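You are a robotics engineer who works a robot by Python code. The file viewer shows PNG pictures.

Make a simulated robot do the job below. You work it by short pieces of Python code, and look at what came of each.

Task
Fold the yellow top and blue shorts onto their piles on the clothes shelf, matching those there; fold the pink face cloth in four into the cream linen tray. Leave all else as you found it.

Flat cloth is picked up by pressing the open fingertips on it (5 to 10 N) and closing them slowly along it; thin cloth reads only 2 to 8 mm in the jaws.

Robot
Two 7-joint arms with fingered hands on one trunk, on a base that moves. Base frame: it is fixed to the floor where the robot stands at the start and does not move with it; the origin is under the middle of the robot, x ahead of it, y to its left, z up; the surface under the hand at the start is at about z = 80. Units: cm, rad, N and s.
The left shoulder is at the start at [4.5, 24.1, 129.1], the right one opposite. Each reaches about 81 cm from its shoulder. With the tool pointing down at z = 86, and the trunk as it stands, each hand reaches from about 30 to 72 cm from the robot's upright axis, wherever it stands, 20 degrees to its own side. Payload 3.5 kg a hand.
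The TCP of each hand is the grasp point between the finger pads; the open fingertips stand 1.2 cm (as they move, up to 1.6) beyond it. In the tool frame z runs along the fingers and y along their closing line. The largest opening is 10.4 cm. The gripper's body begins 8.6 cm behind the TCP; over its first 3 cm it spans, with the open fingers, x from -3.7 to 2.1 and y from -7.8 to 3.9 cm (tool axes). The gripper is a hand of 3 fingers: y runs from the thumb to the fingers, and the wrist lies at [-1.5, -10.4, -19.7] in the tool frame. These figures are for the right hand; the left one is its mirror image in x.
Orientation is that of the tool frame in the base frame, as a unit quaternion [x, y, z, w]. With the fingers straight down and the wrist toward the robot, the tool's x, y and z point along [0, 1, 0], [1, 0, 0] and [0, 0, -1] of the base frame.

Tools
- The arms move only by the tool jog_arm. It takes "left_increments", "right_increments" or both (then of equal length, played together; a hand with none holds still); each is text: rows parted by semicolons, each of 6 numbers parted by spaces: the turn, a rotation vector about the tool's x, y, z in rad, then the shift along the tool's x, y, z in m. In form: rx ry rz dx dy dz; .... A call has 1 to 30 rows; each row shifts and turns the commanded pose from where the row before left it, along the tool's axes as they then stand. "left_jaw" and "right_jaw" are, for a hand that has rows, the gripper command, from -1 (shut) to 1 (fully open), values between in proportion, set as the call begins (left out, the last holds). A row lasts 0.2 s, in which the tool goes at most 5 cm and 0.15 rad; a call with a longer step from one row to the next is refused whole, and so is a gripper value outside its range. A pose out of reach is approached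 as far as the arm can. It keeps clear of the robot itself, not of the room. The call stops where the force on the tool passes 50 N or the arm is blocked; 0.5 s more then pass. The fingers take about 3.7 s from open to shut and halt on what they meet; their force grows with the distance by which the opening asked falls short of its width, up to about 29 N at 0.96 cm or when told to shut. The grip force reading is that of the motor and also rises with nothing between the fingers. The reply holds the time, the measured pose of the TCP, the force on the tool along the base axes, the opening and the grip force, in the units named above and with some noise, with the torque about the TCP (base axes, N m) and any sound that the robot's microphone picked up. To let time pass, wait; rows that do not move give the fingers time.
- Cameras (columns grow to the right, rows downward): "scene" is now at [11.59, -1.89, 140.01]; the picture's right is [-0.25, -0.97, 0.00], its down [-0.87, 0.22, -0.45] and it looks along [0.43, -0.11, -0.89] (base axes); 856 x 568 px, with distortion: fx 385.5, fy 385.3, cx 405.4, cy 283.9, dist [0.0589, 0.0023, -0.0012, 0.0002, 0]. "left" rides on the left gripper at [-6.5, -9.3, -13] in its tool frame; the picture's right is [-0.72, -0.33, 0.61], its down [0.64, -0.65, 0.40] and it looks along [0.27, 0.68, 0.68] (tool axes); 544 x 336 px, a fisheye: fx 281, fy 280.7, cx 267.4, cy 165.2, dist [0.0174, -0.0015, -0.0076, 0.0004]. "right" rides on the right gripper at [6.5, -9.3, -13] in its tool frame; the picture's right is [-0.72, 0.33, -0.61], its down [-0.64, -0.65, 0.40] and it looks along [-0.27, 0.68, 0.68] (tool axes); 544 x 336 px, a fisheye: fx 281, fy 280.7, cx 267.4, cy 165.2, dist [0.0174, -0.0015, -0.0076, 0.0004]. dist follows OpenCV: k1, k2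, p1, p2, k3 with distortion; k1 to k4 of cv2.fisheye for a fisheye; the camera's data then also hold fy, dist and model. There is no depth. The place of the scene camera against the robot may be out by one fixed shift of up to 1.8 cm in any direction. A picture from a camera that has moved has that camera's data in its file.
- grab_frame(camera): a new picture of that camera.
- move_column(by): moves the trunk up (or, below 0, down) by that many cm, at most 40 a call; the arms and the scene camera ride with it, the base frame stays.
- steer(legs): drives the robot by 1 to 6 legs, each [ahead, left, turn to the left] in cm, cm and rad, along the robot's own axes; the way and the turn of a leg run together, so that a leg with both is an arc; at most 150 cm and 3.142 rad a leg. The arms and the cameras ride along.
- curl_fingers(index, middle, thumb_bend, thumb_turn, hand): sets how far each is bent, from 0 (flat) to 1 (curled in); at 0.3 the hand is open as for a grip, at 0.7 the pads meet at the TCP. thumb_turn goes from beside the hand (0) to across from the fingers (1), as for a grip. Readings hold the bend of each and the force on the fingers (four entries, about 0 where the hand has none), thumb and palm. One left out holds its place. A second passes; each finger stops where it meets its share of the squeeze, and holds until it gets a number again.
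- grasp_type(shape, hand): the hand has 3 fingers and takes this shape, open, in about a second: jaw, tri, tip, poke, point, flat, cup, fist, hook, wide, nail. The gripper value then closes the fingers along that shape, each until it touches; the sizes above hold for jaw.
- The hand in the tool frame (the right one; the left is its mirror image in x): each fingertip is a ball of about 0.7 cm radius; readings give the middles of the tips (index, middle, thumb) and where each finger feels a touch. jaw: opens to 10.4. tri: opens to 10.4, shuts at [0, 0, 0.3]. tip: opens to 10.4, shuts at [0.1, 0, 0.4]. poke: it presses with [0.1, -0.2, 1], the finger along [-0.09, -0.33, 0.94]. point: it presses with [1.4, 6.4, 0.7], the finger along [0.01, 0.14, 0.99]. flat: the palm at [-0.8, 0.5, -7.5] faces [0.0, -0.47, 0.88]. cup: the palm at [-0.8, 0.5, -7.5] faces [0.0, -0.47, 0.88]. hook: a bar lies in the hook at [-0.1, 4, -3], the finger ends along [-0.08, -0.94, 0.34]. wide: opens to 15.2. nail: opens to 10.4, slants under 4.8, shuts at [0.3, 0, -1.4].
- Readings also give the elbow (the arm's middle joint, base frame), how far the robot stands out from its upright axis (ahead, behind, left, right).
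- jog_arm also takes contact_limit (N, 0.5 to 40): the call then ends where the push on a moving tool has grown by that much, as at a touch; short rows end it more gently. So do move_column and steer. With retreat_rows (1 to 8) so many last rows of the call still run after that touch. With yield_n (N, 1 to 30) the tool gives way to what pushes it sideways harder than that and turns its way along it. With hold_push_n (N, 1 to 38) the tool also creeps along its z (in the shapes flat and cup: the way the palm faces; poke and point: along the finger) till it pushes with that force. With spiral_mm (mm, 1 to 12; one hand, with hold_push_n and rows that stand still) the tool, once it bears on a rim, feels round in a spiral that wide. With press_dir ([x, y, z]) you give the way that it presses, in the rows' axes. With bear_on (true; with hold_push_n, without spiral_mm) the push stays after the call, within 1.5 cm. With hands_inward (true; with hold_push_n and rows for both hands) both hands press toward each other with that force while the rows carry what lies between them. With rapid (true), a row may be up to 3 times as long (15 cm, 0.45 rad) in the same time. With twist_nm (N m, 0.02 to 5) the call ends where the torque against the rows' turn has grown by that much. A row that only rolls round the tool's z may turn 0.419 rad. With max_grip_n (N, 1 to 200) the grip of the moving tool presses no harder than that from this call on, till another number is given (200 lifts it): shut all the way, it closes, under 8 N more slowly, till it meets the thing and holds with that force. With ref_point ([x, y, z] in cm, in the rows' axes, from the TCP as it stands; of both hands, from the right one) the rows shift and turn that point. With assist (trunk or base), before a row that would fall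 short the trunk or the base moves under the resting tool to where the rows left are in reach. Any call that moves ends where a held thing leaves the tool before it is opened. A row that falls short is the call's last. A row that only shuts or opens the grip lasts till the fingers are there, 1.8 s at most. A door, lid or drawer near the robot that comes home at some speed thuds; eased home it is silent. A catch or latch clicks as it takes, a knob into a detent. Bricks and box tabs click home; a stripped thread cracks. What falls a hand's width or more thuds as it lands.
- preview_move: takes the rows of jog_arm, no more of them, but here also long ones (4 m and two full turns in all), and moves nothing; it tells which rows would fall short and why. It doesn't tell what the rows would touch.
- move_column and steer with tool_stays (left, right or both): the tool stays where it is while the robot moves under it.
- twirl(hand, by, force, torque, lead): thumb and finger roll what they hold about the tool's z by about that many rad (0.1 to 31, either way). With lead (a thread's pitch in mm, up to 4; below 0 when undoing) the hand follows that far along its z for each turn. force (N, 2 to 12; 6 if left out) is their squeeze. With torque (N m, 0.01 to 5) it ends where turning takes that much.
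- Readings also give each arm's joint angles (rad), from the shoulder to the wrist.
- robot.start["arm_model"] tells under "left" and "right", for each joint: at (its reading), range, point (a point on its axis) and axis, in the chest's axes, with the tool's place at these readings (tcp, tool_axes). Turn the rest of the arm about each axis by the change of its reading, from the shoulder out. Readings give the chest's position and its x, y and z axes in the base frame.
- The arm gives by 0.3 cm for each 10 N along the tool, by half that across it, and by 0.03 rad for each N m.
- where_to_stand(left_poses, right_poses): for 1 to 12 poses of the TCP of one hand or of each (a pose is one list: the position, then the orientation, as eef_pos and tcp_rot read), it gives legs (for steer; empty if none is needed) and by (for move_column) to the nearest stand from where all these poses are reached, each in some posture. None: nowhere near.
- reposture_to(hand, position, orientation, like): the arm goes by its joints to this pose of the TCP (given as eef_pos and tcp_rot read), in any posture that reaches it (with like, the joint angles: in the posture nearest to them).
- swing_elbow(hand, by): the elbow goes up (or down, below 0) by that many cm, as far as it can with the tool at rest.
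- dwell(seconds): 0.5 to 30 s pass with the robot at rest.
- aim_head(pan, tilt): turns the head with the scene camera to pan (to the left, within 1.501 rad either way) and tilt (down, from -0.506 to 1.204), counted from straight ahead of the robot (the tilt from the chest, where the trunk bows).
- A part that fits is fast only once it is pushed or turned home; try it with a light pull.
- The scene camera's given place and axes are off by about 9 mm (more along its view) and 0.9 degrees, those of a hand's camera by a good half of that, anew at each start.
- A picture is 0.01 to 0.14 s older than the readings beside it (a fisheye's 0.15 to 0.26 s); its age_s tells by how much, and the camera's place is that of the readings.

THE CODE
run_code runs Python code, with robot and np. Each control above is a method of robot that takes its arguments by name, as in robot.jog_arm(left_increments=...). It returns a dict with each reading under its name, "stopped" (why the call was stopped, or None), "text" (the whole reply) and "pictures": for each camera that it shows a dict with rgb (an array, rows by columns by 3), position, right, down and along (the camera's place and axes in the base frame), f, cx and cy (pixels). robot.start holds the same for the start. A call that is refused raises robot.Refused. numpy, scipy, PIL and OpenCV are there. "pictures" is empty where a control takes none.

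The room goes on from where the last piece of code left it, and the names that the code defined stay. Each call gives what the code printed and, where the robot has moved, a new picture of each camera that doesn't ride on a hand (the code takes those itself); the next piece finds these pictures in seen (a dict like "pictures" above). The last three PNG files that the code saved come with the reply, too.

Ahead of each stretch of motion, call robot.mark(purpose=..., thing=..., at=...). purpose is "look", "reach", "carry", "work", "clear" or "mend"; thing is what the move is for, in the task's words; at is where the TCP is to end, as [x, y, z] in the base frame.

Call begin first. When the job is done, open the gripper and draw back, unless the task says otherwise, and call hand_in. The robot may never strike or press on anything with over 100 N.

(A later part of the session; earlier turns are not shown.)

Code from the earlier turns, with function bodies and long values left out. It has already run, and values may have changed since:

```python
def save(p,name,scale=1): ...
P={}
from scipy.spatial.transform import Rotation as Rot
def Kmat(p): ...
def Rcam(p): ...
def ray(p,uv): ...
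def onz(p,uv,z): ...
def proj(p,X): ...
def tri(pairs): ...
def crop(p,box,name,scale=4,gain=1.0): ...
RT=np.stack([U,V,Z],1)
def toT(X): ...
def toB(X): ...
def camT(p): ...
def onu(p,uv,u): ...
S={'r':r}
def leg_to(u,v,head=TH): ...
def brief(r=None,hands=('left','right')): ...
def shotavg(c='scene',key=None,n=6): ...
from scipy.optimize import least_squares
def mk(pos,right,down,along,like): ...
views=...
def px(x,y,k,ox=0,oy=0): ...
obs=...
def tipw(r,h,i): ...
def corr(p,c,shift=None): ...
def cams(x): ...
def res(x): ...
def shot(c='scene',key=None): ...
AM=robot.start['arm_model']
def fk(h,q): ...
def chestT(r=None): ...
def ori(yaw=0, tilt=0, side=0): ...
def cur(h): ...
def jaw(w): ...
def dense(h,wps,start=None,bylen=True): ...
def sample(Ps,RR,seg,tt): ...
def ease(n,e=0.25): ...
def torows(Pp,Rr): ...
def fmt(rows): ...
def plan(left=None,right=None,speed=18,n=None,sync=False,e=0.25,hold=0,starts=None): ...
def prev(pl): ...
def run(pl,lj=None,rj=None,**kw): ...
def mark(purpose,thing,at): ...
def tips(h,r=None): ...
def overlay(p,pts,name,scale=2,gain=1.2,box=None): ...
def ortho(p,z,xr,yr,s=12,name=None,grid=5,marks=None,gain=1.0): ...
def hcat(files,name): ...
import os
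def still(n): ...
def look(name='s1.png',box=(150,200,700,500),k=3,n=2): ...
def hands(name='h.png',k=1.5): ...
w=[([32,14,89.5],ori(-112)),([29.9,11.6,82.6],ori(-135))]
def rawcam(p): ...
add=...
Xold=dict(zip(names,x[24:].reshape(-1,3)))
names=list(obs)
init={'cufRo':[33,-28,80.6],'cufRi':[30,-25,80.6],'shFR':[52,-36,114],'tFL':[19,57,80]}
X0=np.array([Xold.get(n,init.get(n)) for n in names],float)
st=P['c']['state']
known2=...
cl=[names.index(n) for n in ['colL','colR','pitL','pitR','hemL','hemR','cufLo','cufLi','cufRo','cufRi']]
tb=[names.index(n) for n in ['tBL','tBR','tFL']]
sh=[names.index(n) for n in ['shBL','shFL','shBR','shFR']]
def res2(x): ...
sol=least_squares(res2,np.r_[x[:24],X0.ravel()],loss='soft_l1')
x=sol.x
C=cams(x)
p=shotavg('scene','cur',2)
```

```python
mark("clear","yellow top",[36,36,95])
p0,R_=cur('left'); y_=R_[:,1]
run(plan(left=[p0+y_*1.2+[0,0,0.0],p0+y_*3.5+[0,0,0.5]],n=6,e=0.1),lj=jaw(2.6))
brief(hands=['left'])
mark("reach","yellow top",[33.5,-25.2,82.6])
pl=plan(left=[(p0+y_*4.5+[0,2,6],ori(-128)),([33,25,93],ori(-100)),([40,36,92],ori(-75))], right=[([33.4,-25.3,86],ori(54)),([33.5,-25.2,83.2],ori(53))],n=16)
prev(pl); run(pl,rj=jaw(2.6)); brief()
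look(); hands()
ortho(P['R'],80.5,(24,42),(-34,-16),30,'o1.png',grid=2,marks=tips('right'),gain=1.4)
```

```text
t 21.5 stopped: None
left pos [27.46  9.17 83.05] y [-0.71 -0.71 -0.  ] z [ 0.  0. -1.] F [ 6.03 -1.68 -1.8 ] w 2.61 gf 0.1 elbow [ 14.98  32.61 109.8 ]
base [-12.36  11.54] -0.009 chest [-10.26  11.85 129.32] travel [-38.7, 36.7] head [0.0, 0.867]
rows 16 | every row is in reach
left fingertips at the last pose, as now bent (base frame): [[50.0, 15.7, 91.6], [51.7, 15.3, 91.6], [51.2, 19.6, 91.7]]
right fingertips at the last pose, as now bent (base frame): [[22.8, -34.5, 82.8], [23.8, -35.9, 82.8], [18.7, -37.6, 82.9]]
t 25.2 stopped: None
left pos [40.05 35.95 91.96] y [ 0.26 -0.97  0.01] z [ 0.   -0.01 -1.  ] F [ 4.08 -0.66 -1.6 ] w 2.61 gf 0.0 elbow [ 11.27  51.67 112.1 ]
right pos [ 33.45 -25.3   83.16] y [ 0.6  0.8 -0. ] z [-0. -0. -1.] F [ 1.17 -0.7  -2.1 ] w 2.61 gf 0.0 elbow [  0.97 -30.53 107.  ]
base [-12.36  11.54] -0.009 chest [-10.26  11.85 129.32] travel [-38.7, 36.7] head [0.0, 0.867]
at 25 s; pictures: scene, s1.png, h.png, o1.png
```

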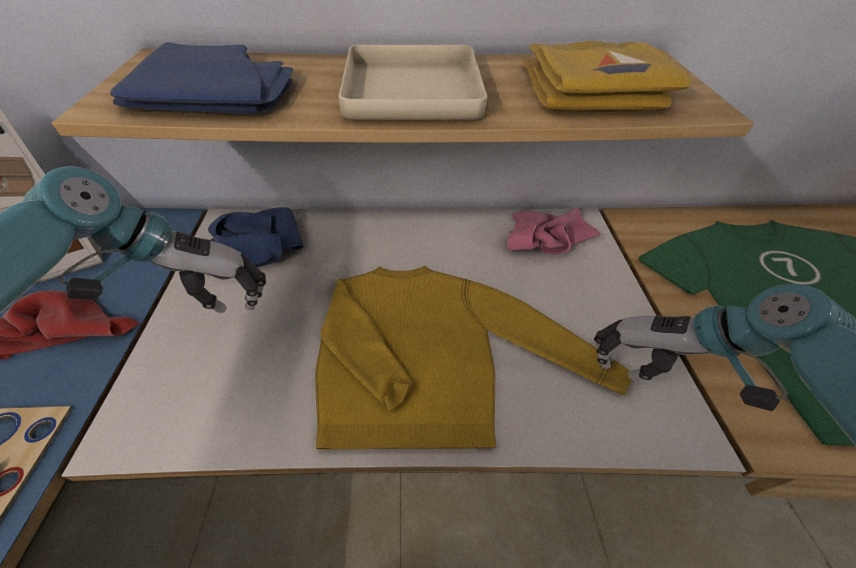

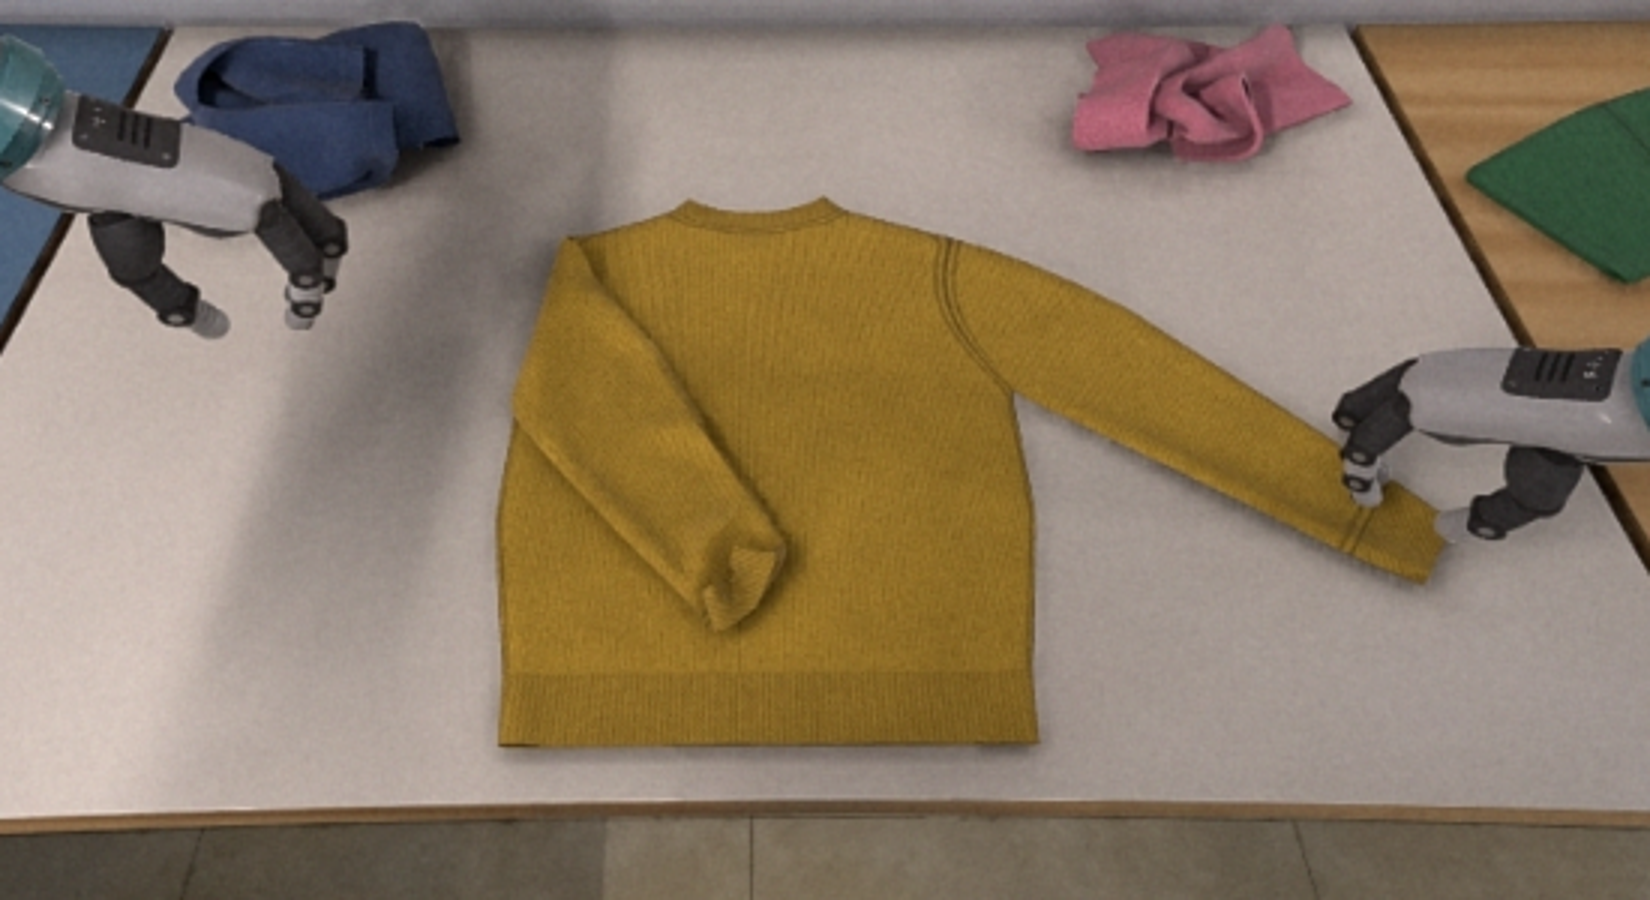

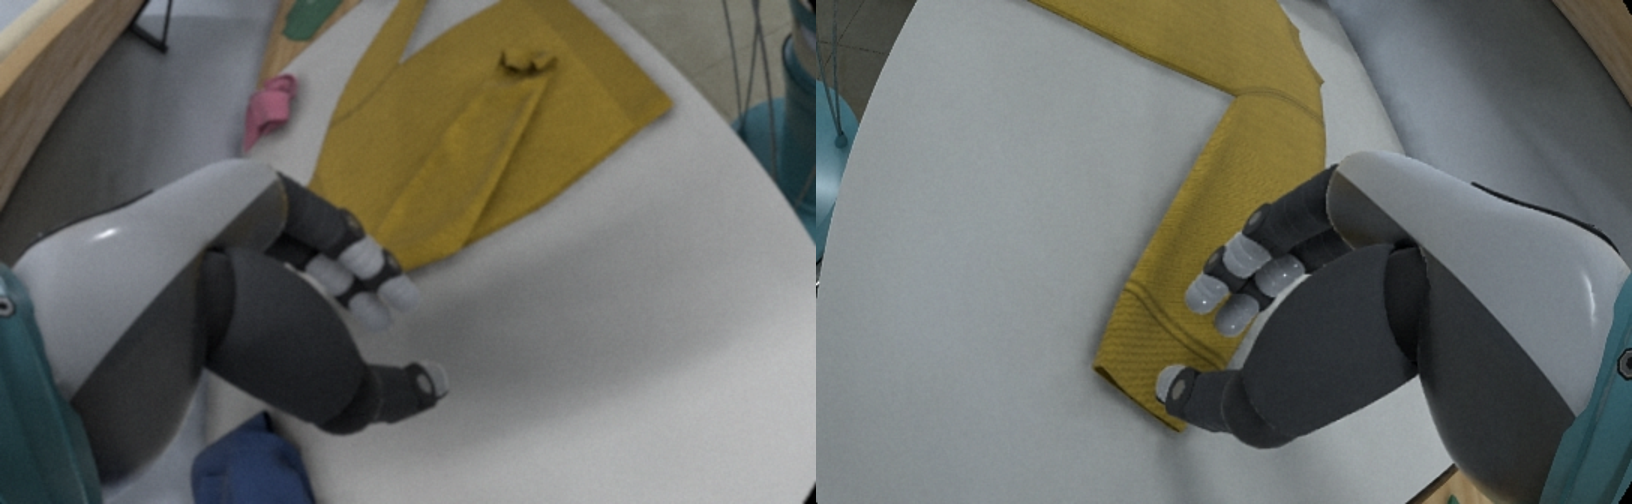

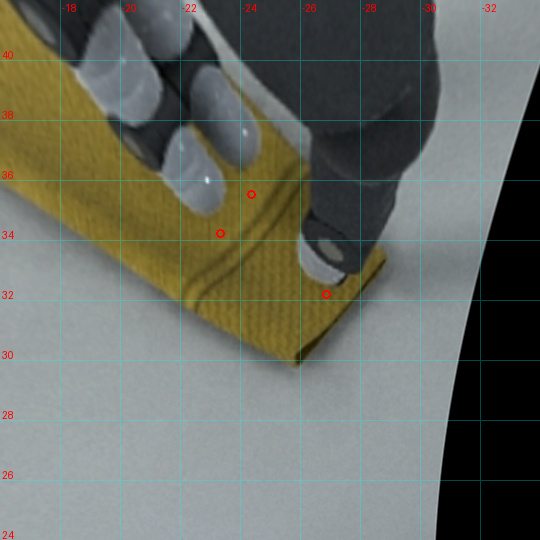

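```python
def press(hs,f=6,n=6):
    S['r']=robot.jog_arm(**{h+'_increments':still(n) for h in hs},hold_push_n=f)
def pinch(hs,shift=0.0,f=6,n=5,extra=3,**kw):
    a_={}
    for h in hs:
        sh=shift[h] if isinstance(shift,dict) else shift
        a_[h+'_increments']=fmt([[0,0,0,0,sh/100/n,0]]*n+[[0]*6]*extra); a_[h+'_jaw']=-1
    S['r']=robot.jog_arm(**a_,hold_push_n=f,**kw)
def zoom(h,name=None,k=3):
    p=shotavg(h,h[0].upper(),2); box=(170,120,400,336) if h=='left' else (140,120,370,336)
    return overlay(p,[],name,k,1.4,box)
def szoom(X,half=70,k=4,name=None):
    p=shotavg('scene','cur',2); u,v=proj(p,X)[0]; u=int(u);v=int(v)
    return overlay(p,[],name,k,1.3,(u-half,v-half,u+half,v+half))
mark("reach","yellow top",[32.8,-26.1,81.3])
run(plan(right=[[32.75,-26.15,81.8]],n=3)); press(['right'],6,5); brief(hands=['right'])
pinch(['right'],0.9); brief(hands=['right']); print(S['r']['right_fingertips'])
hcat([zoom('right'),szoom(cur('right')[0])],'h.png')
```

```text
t 27.8 stopped: None
right pos [ 32.91 -26.09  81.24] y [0.6 0.8 0. ] z [ 0.01  0.   -1.  ] F [-1.64  1.05  7.6 ] w 2.73 gf 0.1 elbow [  0.85 -30.26 106.7 ]
base [-12.37  11.53] -0.009 chest [-10.35  11.91 129.32] travel [-38.7, 36.7] head [0.0, 0.867]
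t 29.9 stopped: None
right pos [ 33.44 -25.36  81.29] y [0.61 0.8  0.  ] z [ 0.01 -0.   -1.  ] F [ 2.66 11.44  3.1 ] w 0.0 gf 28.8 elbow [  1.23 -29.88 106.6 ]
base [-12.37  11.53] -0.009 chest [-10.31  11.88 129.32] travel [-38.7, 36.7] head [0.0, 0.867]
[[0.65, 0.28, 0.38], [-0.91, 0.28, 0.32], [-0.02, -0.6, 0.22]]
at 31 s; pictures: scene, h.png
```

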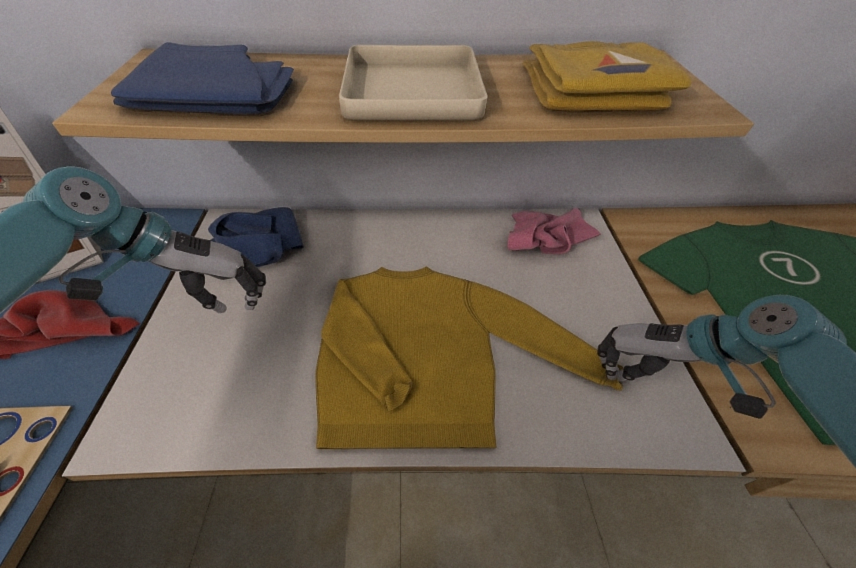

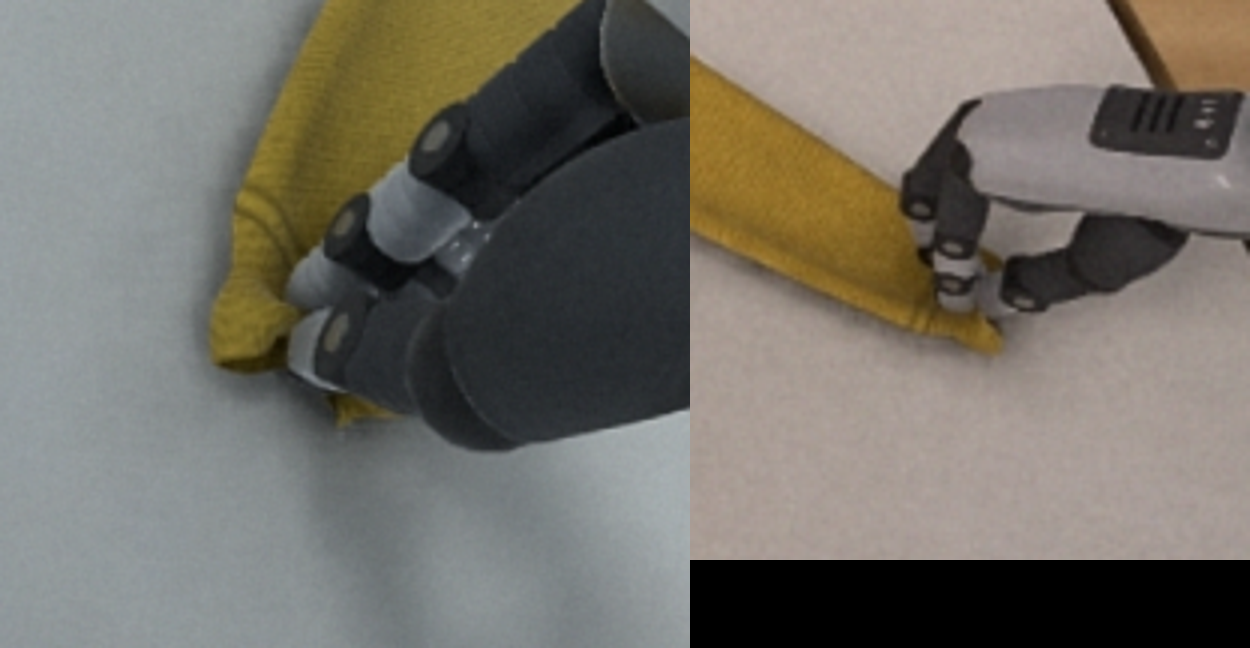

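```python
mark("work","yellow top",[26.2,5.8,82.4])
w=[([33.5,-23.5,86],ori(56)),([33,-15,93],ori(75)),([31,-4,95],ori(100)),([28,2.8,89.5],ori(122)),([26.2,5.8,82.4],ori(140))]
pl=plan(right=w,speed=15); prev(pl)
```

```text
rows 21 | every row is in reach
right fingertips at the last pose, as now bent (base frame): [[25.4, -4.9, 81.7], [26.6, -4.1, 81.8], [26.4, -5.4, 81.8]]
at 31 s; pictures: scene
```

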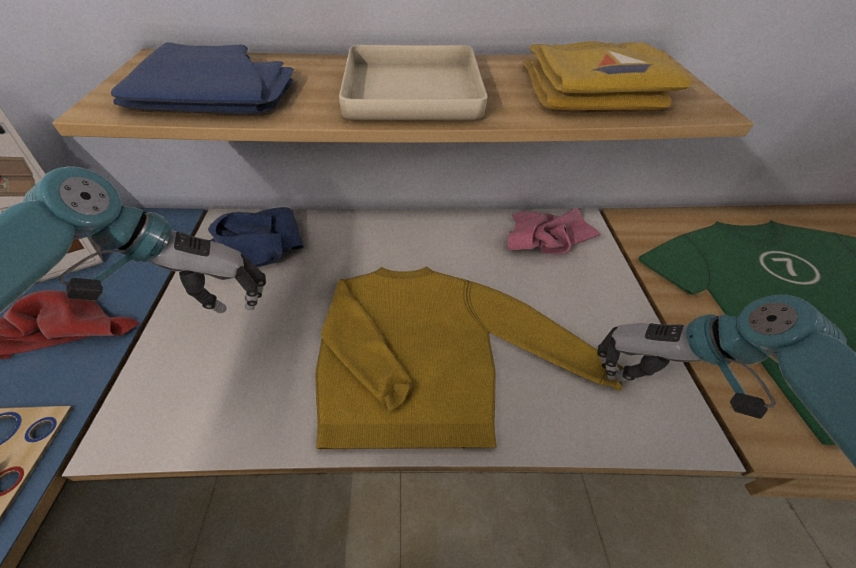

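```python
brief(hands=['right'])
mark("work","yellow top",[26.2,5.8,82.4])
run(pl); brief(hands=['right'])
look(); hands()
```

```text
t 29.9 stopped: None
right pos [ 33.44 -25.36  81.29] y [0.61 0.8  0.  ] z [ 0.01 -0.   -1.  ] F [ 2.66 11.44  3.1 ] w 0.0 gf 28.8 elbow [  1.23 -29.88 106.6 ]
base [-12.37  11.53] -0.009 chest [-10.31  11.88 129.32] travel [-38.7, 36.7] head [0.0, 0.867]
t 36.0 stopped: None
right pos [25.97  5.75 82.06] y [-0.77  0.64  0.01] z [-0.01  0.   -1.  ] F [ 0.38  0.38 -5.3 ] w 0.0 gf 29.0 elbow [ 12.02 -14.57 106.9 ]
base [-12.36  11.54] -0.009 chest [-10.26  11.85 129.32] travel [-38.7, 36.7] head [0.0, 0.867]
at 38 s; pictures: scene, s1.png, h.png
```

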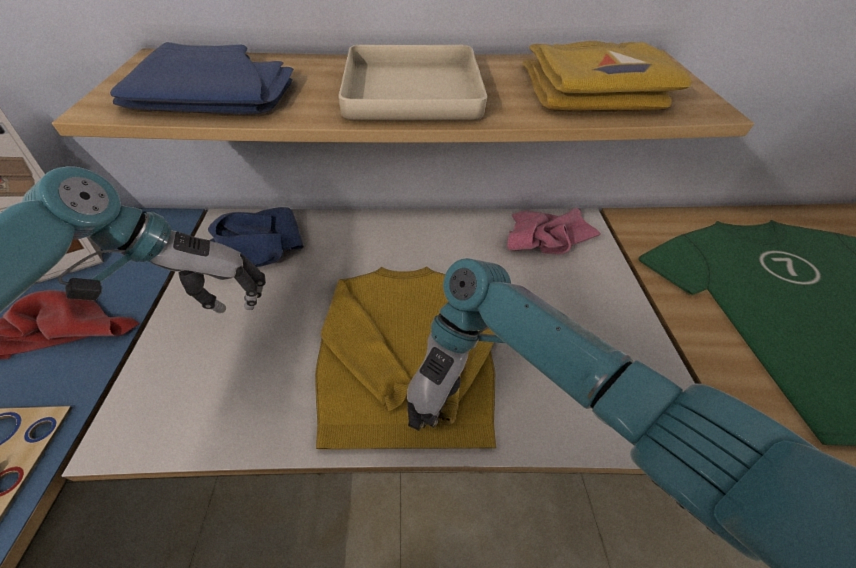

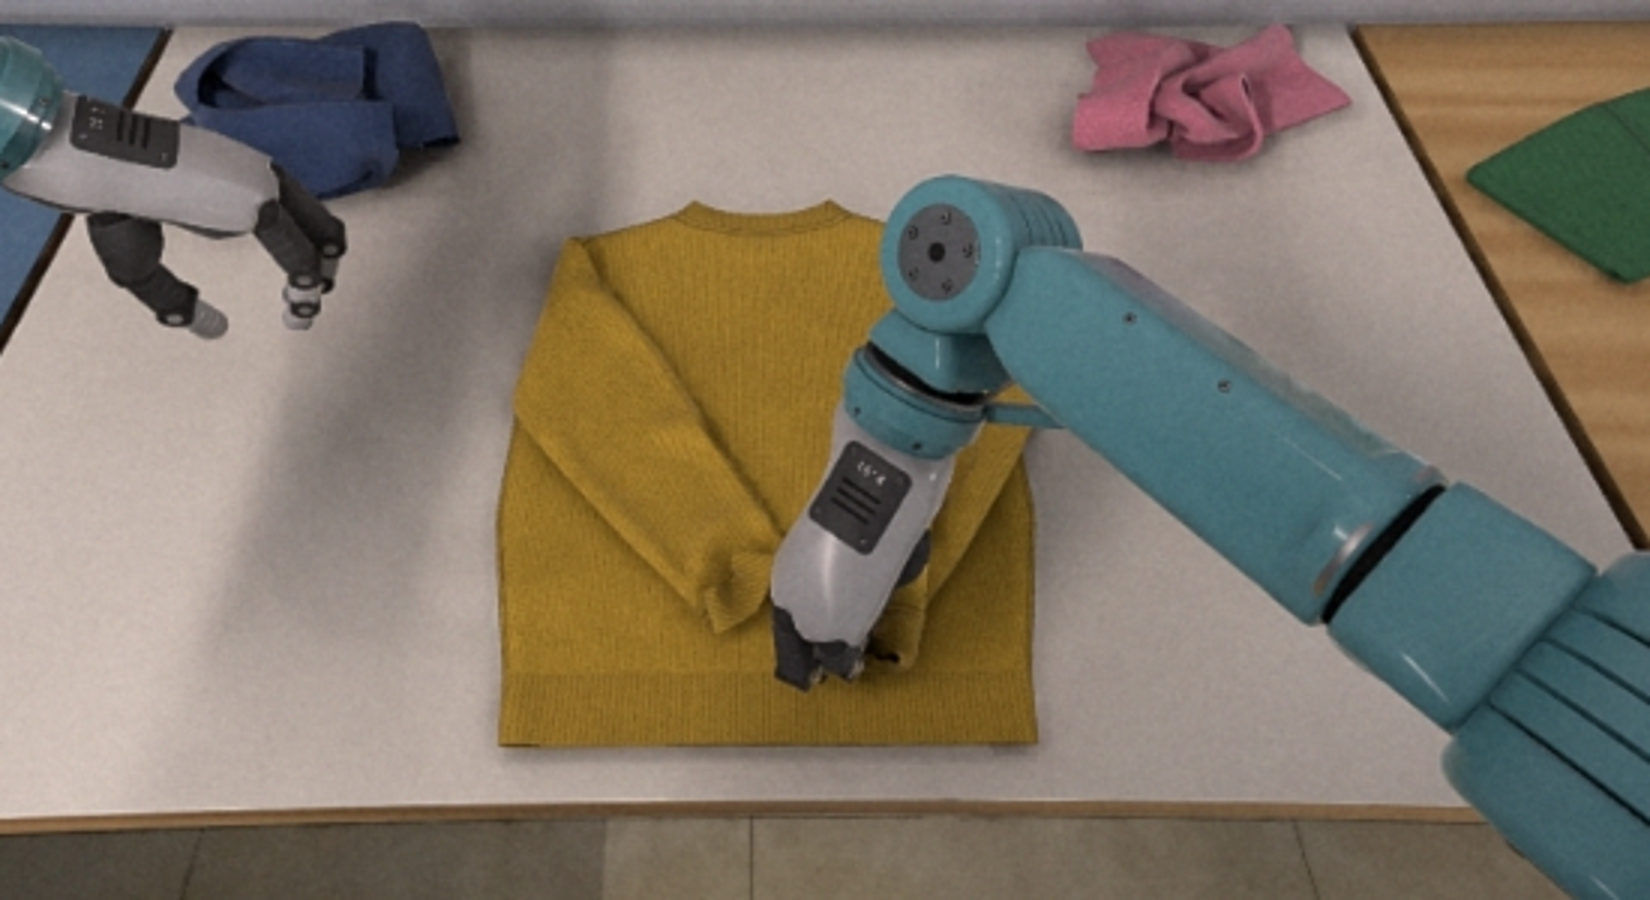

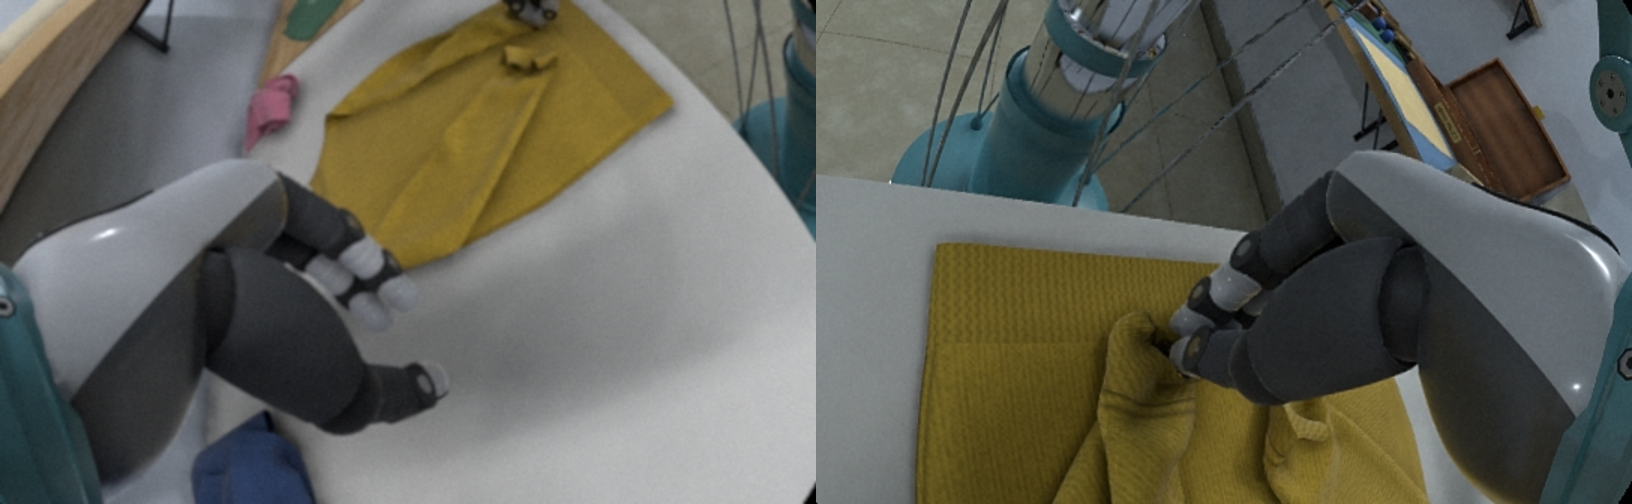

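```python
p0,R_=cur('right'); y_=R_[:,1]
wl=[([47,28,87],ori(-82)),([51,23.0,84],ori(-88))]
wr=[(p0+y_*1.5+[0,0,0.4],R_),(p0+y_*2.0+[0,2,5],ori(125)),([25.3,16,87],ori(100)),([25.5,22.7,83.5],ori(88))]
prev(plan(left=wl,right=wr,n=16))
prev(plan(left=wl+[[51,23,81.3],[51,19,85.5],[51,14.6,82.5]],right=wr+[[25.5,22.7,81.3],[25.5,19,85.5],[25.5,14.6,82.5]],n=29))
ortho(P['L'],80.8,(18,62),(-10,30),20,'o1.png',grid=2,gain=1.4)
ortho(P['cur'],80.8,(18,62),(-10,30),20,'o0.png',grid=2,gain=1.3)
hcat(['o0.png','o1.png'],'o1.png'); os.remove('o0.png')
```

```text
rows 16 | left hand would fall short: row 9, 10, 11, 12, 13, 14, 15, 16 (row 9: the arm is stretched; short by 0.8 cm and 0.0 rad; the last pose is in reach with the trunk moved by -25.0 cm; with assist the robot looks for a place from which the rows are in reach)
left fingertips at the last pose, as now bent (base frame): [[54.7, -0.3, 83.6], [56.2, -1.0, 83.6], [56.7, 3.3, 83.7]]
right fingertips at the last pose, as now bent (base frame): [[31.9, 11.5, 83.1], [33.1, 11.0, 83.2], [32.0, 10.3, 83.1]]
rows 29 | left hand would fall short: row 11, 12, 13, 14, 15, 16, 17, 18, 28 (row 11: the arm is stretched; short by 1.4 cm and 0.017 rad; the last pose is in reach with the trunk moved by -25.0 cm; with assist the robot looks for a place from which the rows are in reach)
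left fingertips at the last pose, as now bent (base frame): [[51.4, -8.1, 82.0], [53.0, -8.8, 82.0], [53.4, -4.4, 82.1]]
right fingertips at the last pose, as now bent (base frame): [[28.7, 4.0, 82.1], [29.9, 3.5, 82.2], [28.8, 2.9, 82.1]]
at 38 s; pictures: scene, o1.png
```

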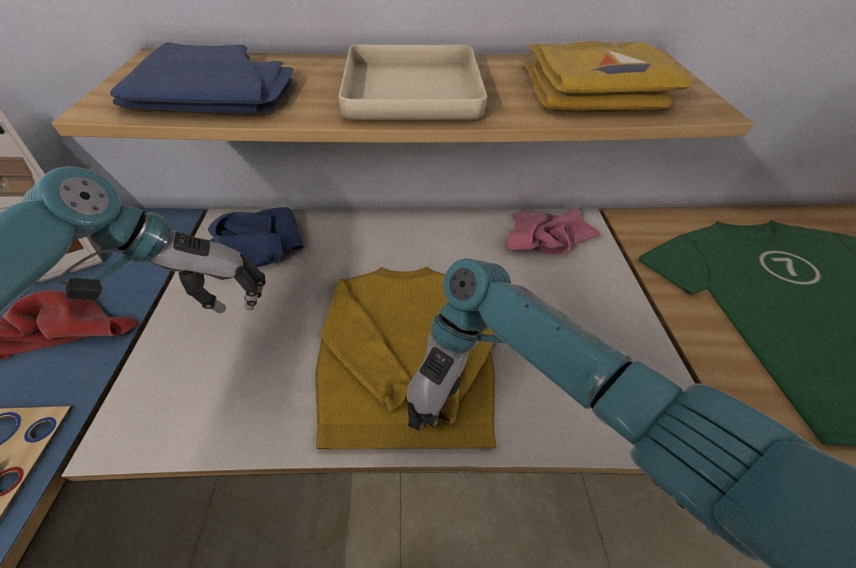

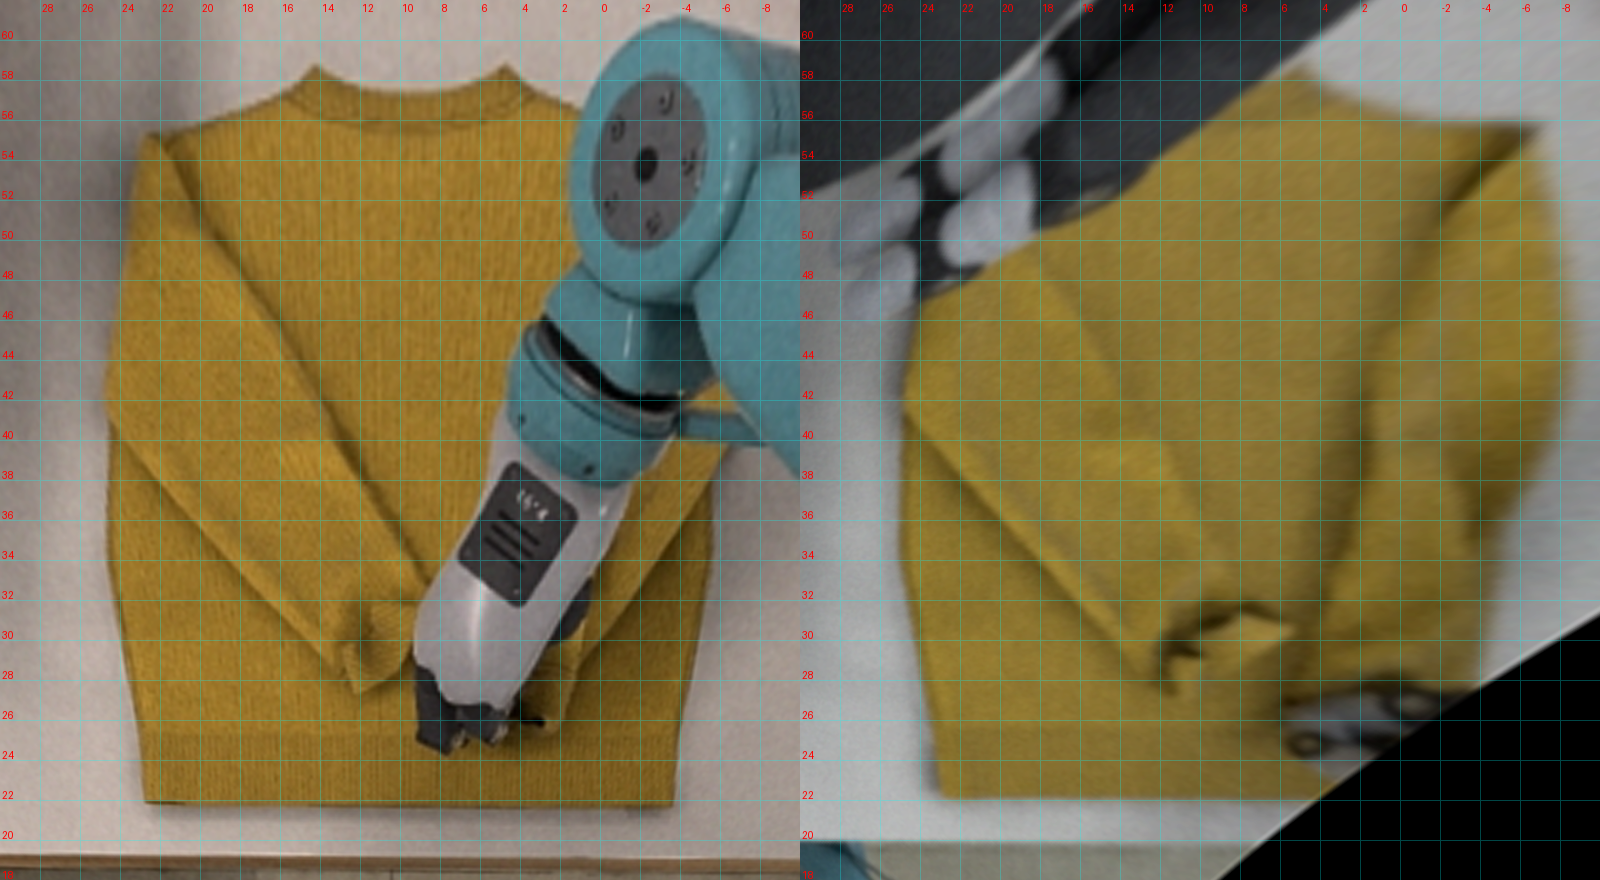

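```python
def pose(p,R_): return [float(v) for v in toB(p)]+[float(v) for v in Rot.from_matrix(RT@R_).as_quat()]
LP=[([51,23,81.3],ori(-85)),([51,14.6,82.5],ori(-85)),([25.5,-3.5,81.3],ori(-88)),([25.5,4.5,82.5],ori(-88))]
RP=[([51,-4,81.3],ori(85)),([51,4.5,82.5],ori(85)),([25.5,22.7,81.3],ori(88)),([25.5,14.6,82.5],ori(88))]
print(robot.where_to_stand(left_poses=[pose(*a_) for a_ in LP],right_poses=[pose(*a_) for a_ in RP])['text'])
def ik(h,p,R_,c0=None,Rc=None,q0=None,w=0.02):
    if c0 is None: c0,Rc=chestT()
    pc=Rc.T@(np.array(p,float)-c0); Rcc=Rc.T@R_; rg=np.array(AM[h]['range'])
    q0=np.clip(np.array(q0 if q0 is not None else S['r'][h+'_joint angles']),rg[:,0]+.03,rg[:,1]-.03)
    def f(q):
        a_,b_,_,_=fk(h,q); return np.r_[a_-pc,30*Rot.from_matrix(Rcc.T@b_).as_rotvec(),w*(q-q0)]
    s_=least_squares(f,q0,bounds=(rg[:,0]+.02,rg[:,1]-.02)); q=s_.x
    pts=fk(h,q)[2]@Rc.T+c0
    return q,float(np.linalg.norm(s_.fun[:6])),pts
c0,Rc=chestT()
for du,dz in [(0,-20),(4,-10),(5,-12),(7,-5),(7,-10),(9,0)]:
    cc=c0+[du,-2,dz]; o=[]
    for h,PP in (('left',LP),('right',RP)):
        for p_,R_ in PP:
            q,e_,pts=ik(h,p_,R_,cc,Rc); o.append('%.1f(j2 %.2f j4 %.2f ez %d)'%(e_,q[1],q[3],pts[3][2]))
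    print(du,dz,o[:4])
```

```text
legs: []
by: -30.0
0 -20 ['1.6(j2 0.08 j4 0.20 ez 105)', '2.0(j2 -0.05 j4 0.20 ez 105)', '0.0(j2 -0.04 j4 1.59 ez 90)', '0.0(j2 0.19 j4 1.82 ez 89)']
4 -10 ['0.2(j2 0.07 j4 0.20 ez 109)', '0.5(j2 -0.07 j4 0.20 ez 110)', '0.0(j2 -0.01 j4 1.59 ez 94)', '0.0(j2 0.22 j4 1.83 ez 94)']
5 -12 ['0.0(j2 0.21 j4 0.61 ez 104)', '0.0(j2 0.04 j4 0.55 ez 105)', '0.0(j2 -0.01 j4 1.67 ez 92)', '0.0(j2 0.22 j4 1.91 ez 92)']
7 -5 ['0.0(j2 0.17 j4 0.51 ez 109)', '0.0(j2 0.01 j4 0.47 ez 110)', '0.0(j2 -0.00 j4 1.57 ez 97)', '0.0(j2 0.23 j4 1.82 ez 97)']
7 -10 ['0.0(j2 0.27 j4 0.79 ez 104)', '0.0(j2 0.11 j4 0.75 ez 104)', '0.0(j2 -0.00 j4 1.70 ez 93)', '0.0(j2 0.23 j4 1.94 ez 93)']
9 0 ['0.0(j2 0.13 j4 0.40 ez 112)', '0.0(j2 -0.02 j4 0.36 ez 113)', '0.0(j2 -0.01 j4 1.48 ez 101)', '0.0(j2 0.22 j4 1.74 ez 100)']
at 38 s; pictures: scene
```

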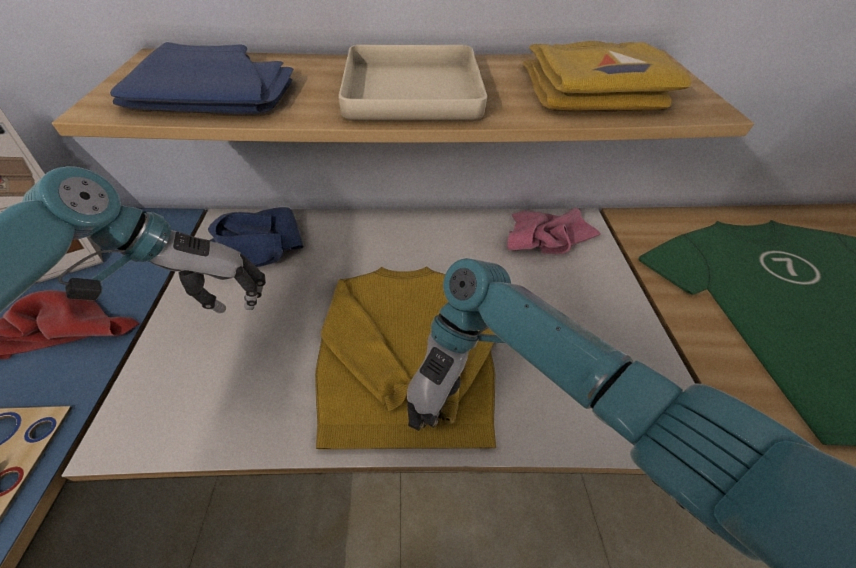

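```python
mark("clear","yellow top",[20,17,94])
p0,R_=cur('right'); y_=R_[:,1]
run(plan(right=[p0+y_*0.8,p0+y_*2.0+[0,0,0.6]],n=5,e=0.1),rj=jaw(2.8))
run(plan(right=[(p0+y_*2.5+[0,1,5],ori(128)),([21,16,94],ori(95))],n=9))
mark("reach","yellow top",[28,14,86])
S['r']=robot.steer(legs=[leg_to(-5.3,9.6)]); brief()
S['r']=robot.move_column(by=-8); brief()
p=look(box=(120,200,720,568),k=2.5); hands()
ortho(p,80.8,(16,62),(-12,32),20,'o1.png',grid=2,gain=1.3)
```

```text
t 42.7 stopped: None
left pos [46.93 34.66 91.92] y [ 0.27 -0.96  0.  ] z [ 0. -0. -1.] F [ 3.94 -0.83 -1.3 ] w 2.61 gf 0.0 elbow [ 18.02  50.07 112.1 ]
right pos [28.06 14.47 94.03] y [-0.1   0.99  0.  ] z [ 0.  0. -1.] F [ 0.49  0.64 -4.8 ] w 3.0 gf 0.1 elbow [ 16.06 -17.96 104.5 ]
base [-5.23  9.98] 0.005 chest [ -3.11   9.98 129.31] travel [-38.7, 36.7] head [0.0, 0.867]
t 44.3 stopped: None
left pos [46.89 34.65 84.04] y [ 0.27 -0.96  0.  ] z [ 0. -0. -1.] F [ 3.48 -0.27 -0.7 ] w 2.61 gf 0.1 elbow [ 18.01  49.85 101.9 ]
right pos [28.04 14.48 86.08] y [-0.1   0.99  0.  ] z [ 0.01  0.   -1.  ] F [ 0.45 -0.03 -4.  ] w 3.0 gf 0.0 elbow [ 19.15 -20.13  97.8 ]
base [-5.2   9.97] 0.005 chest [ -1.28  10.   121.34] travel [-30.7, 44.7] head [0.0, 0.867]
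at 44 s; pictures: scene, s1.png, h.png, o1.png
```

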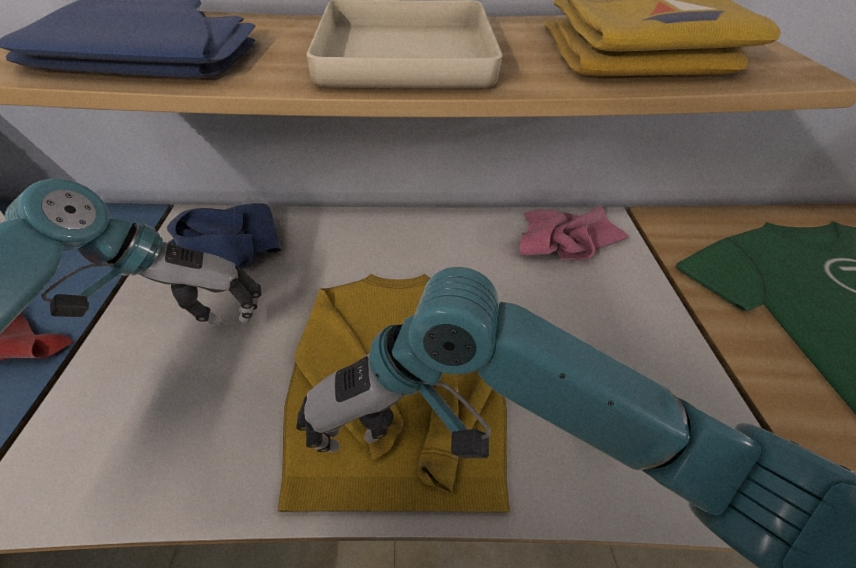

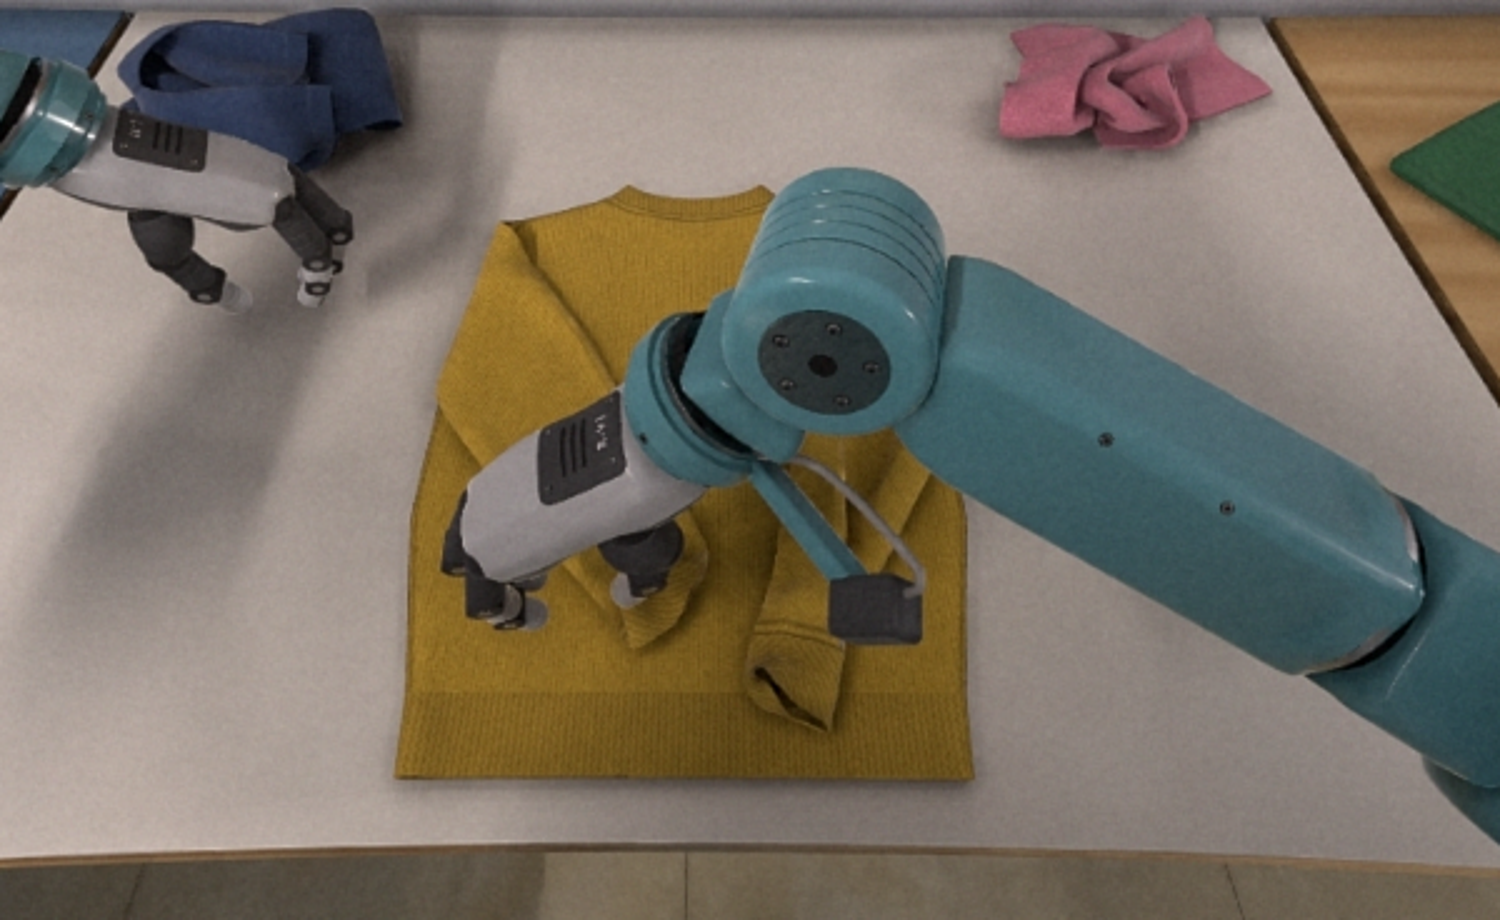

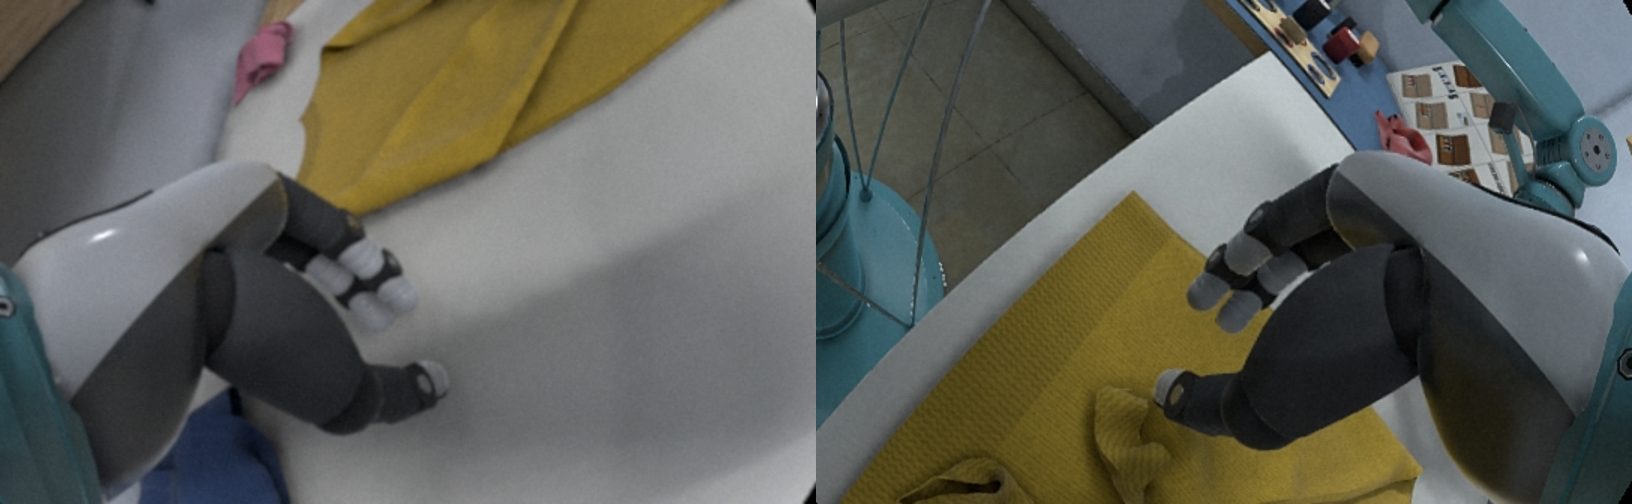

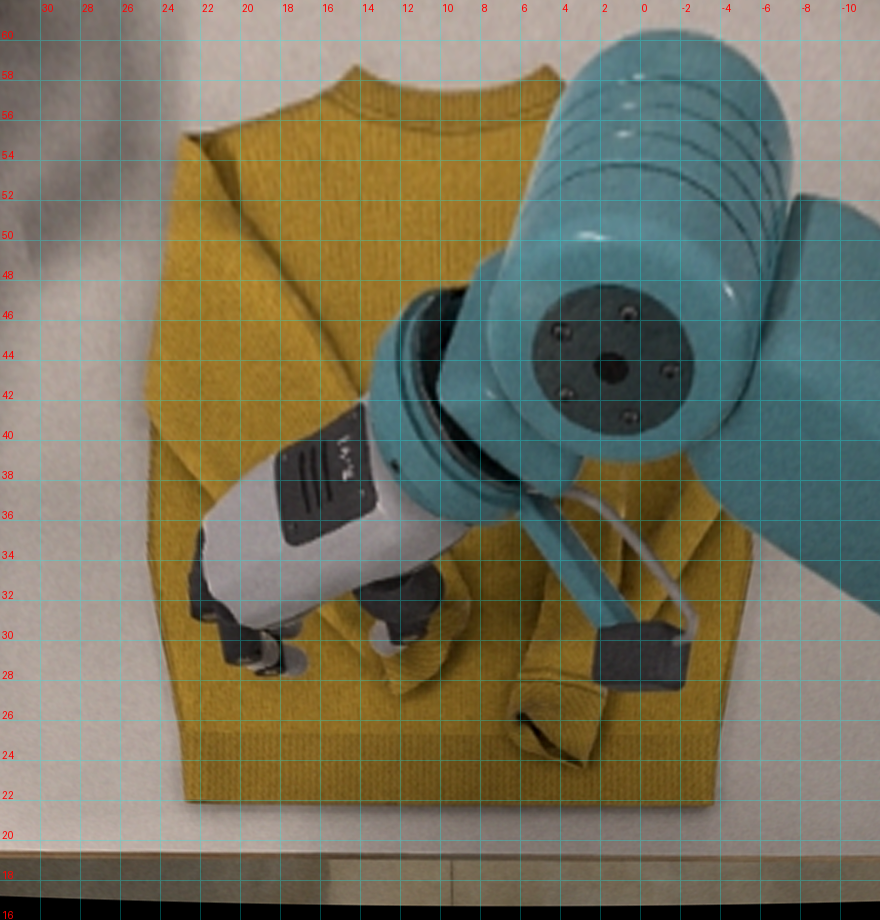

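```python
mark("reach","yellow top",[50.5,22.7,81.5])
wl=[([49.6,27,84.2],ori(-85)),([50.5,22.9,83.6],ori(-90)),([50.5,22.8,82.3],ori(-90))]
wr=[([26.3,20.5,85],ori(90)),([25.6,22.6,83.4],ori(88)),([25.6,22.6,81.9],ori(88))]
pl=plan(left=wl,right=wr,n=10); prev(pl)
prev(plan(left=wl+[([50.5,19,84.8],ori(-88,-8)),([50.5,14.6,82.8],ori(-86,-20))],right=wr+[([25.6,19,84.8],ori(88,8)),([25.6,14.6,82.5],ori(88,20))],n=29))
```

```text
rows 10 | every row is in reach
left fingertips at the last pose, as now bent (base frame): [[54.1, -0.3, 81.8], [55.6, -1.0, 81.8], [56.2, 3.3, 81.9]]
right fingertips at the last pose, as now bent (base frame): [[32.7, 13.0, 81.5], [34.3, 12.4, 81.6], [31.4, 8.8, 81.6]]
rows 29 | every row is in reach
left fingertips at the last pose, as now bent (base frame): [[51.1, -7.6, 81.6], [52.6, -8.3, 81.6], [52.9, -4.2, 83.1]]
right fingertips at the last pose, as now bent (base frame): [[29.6, 5.7, 82.8], [31.1, 5.0, 82.9], [28.3, 1.7, 81.4]]
at 44 s; pictures: scene
```

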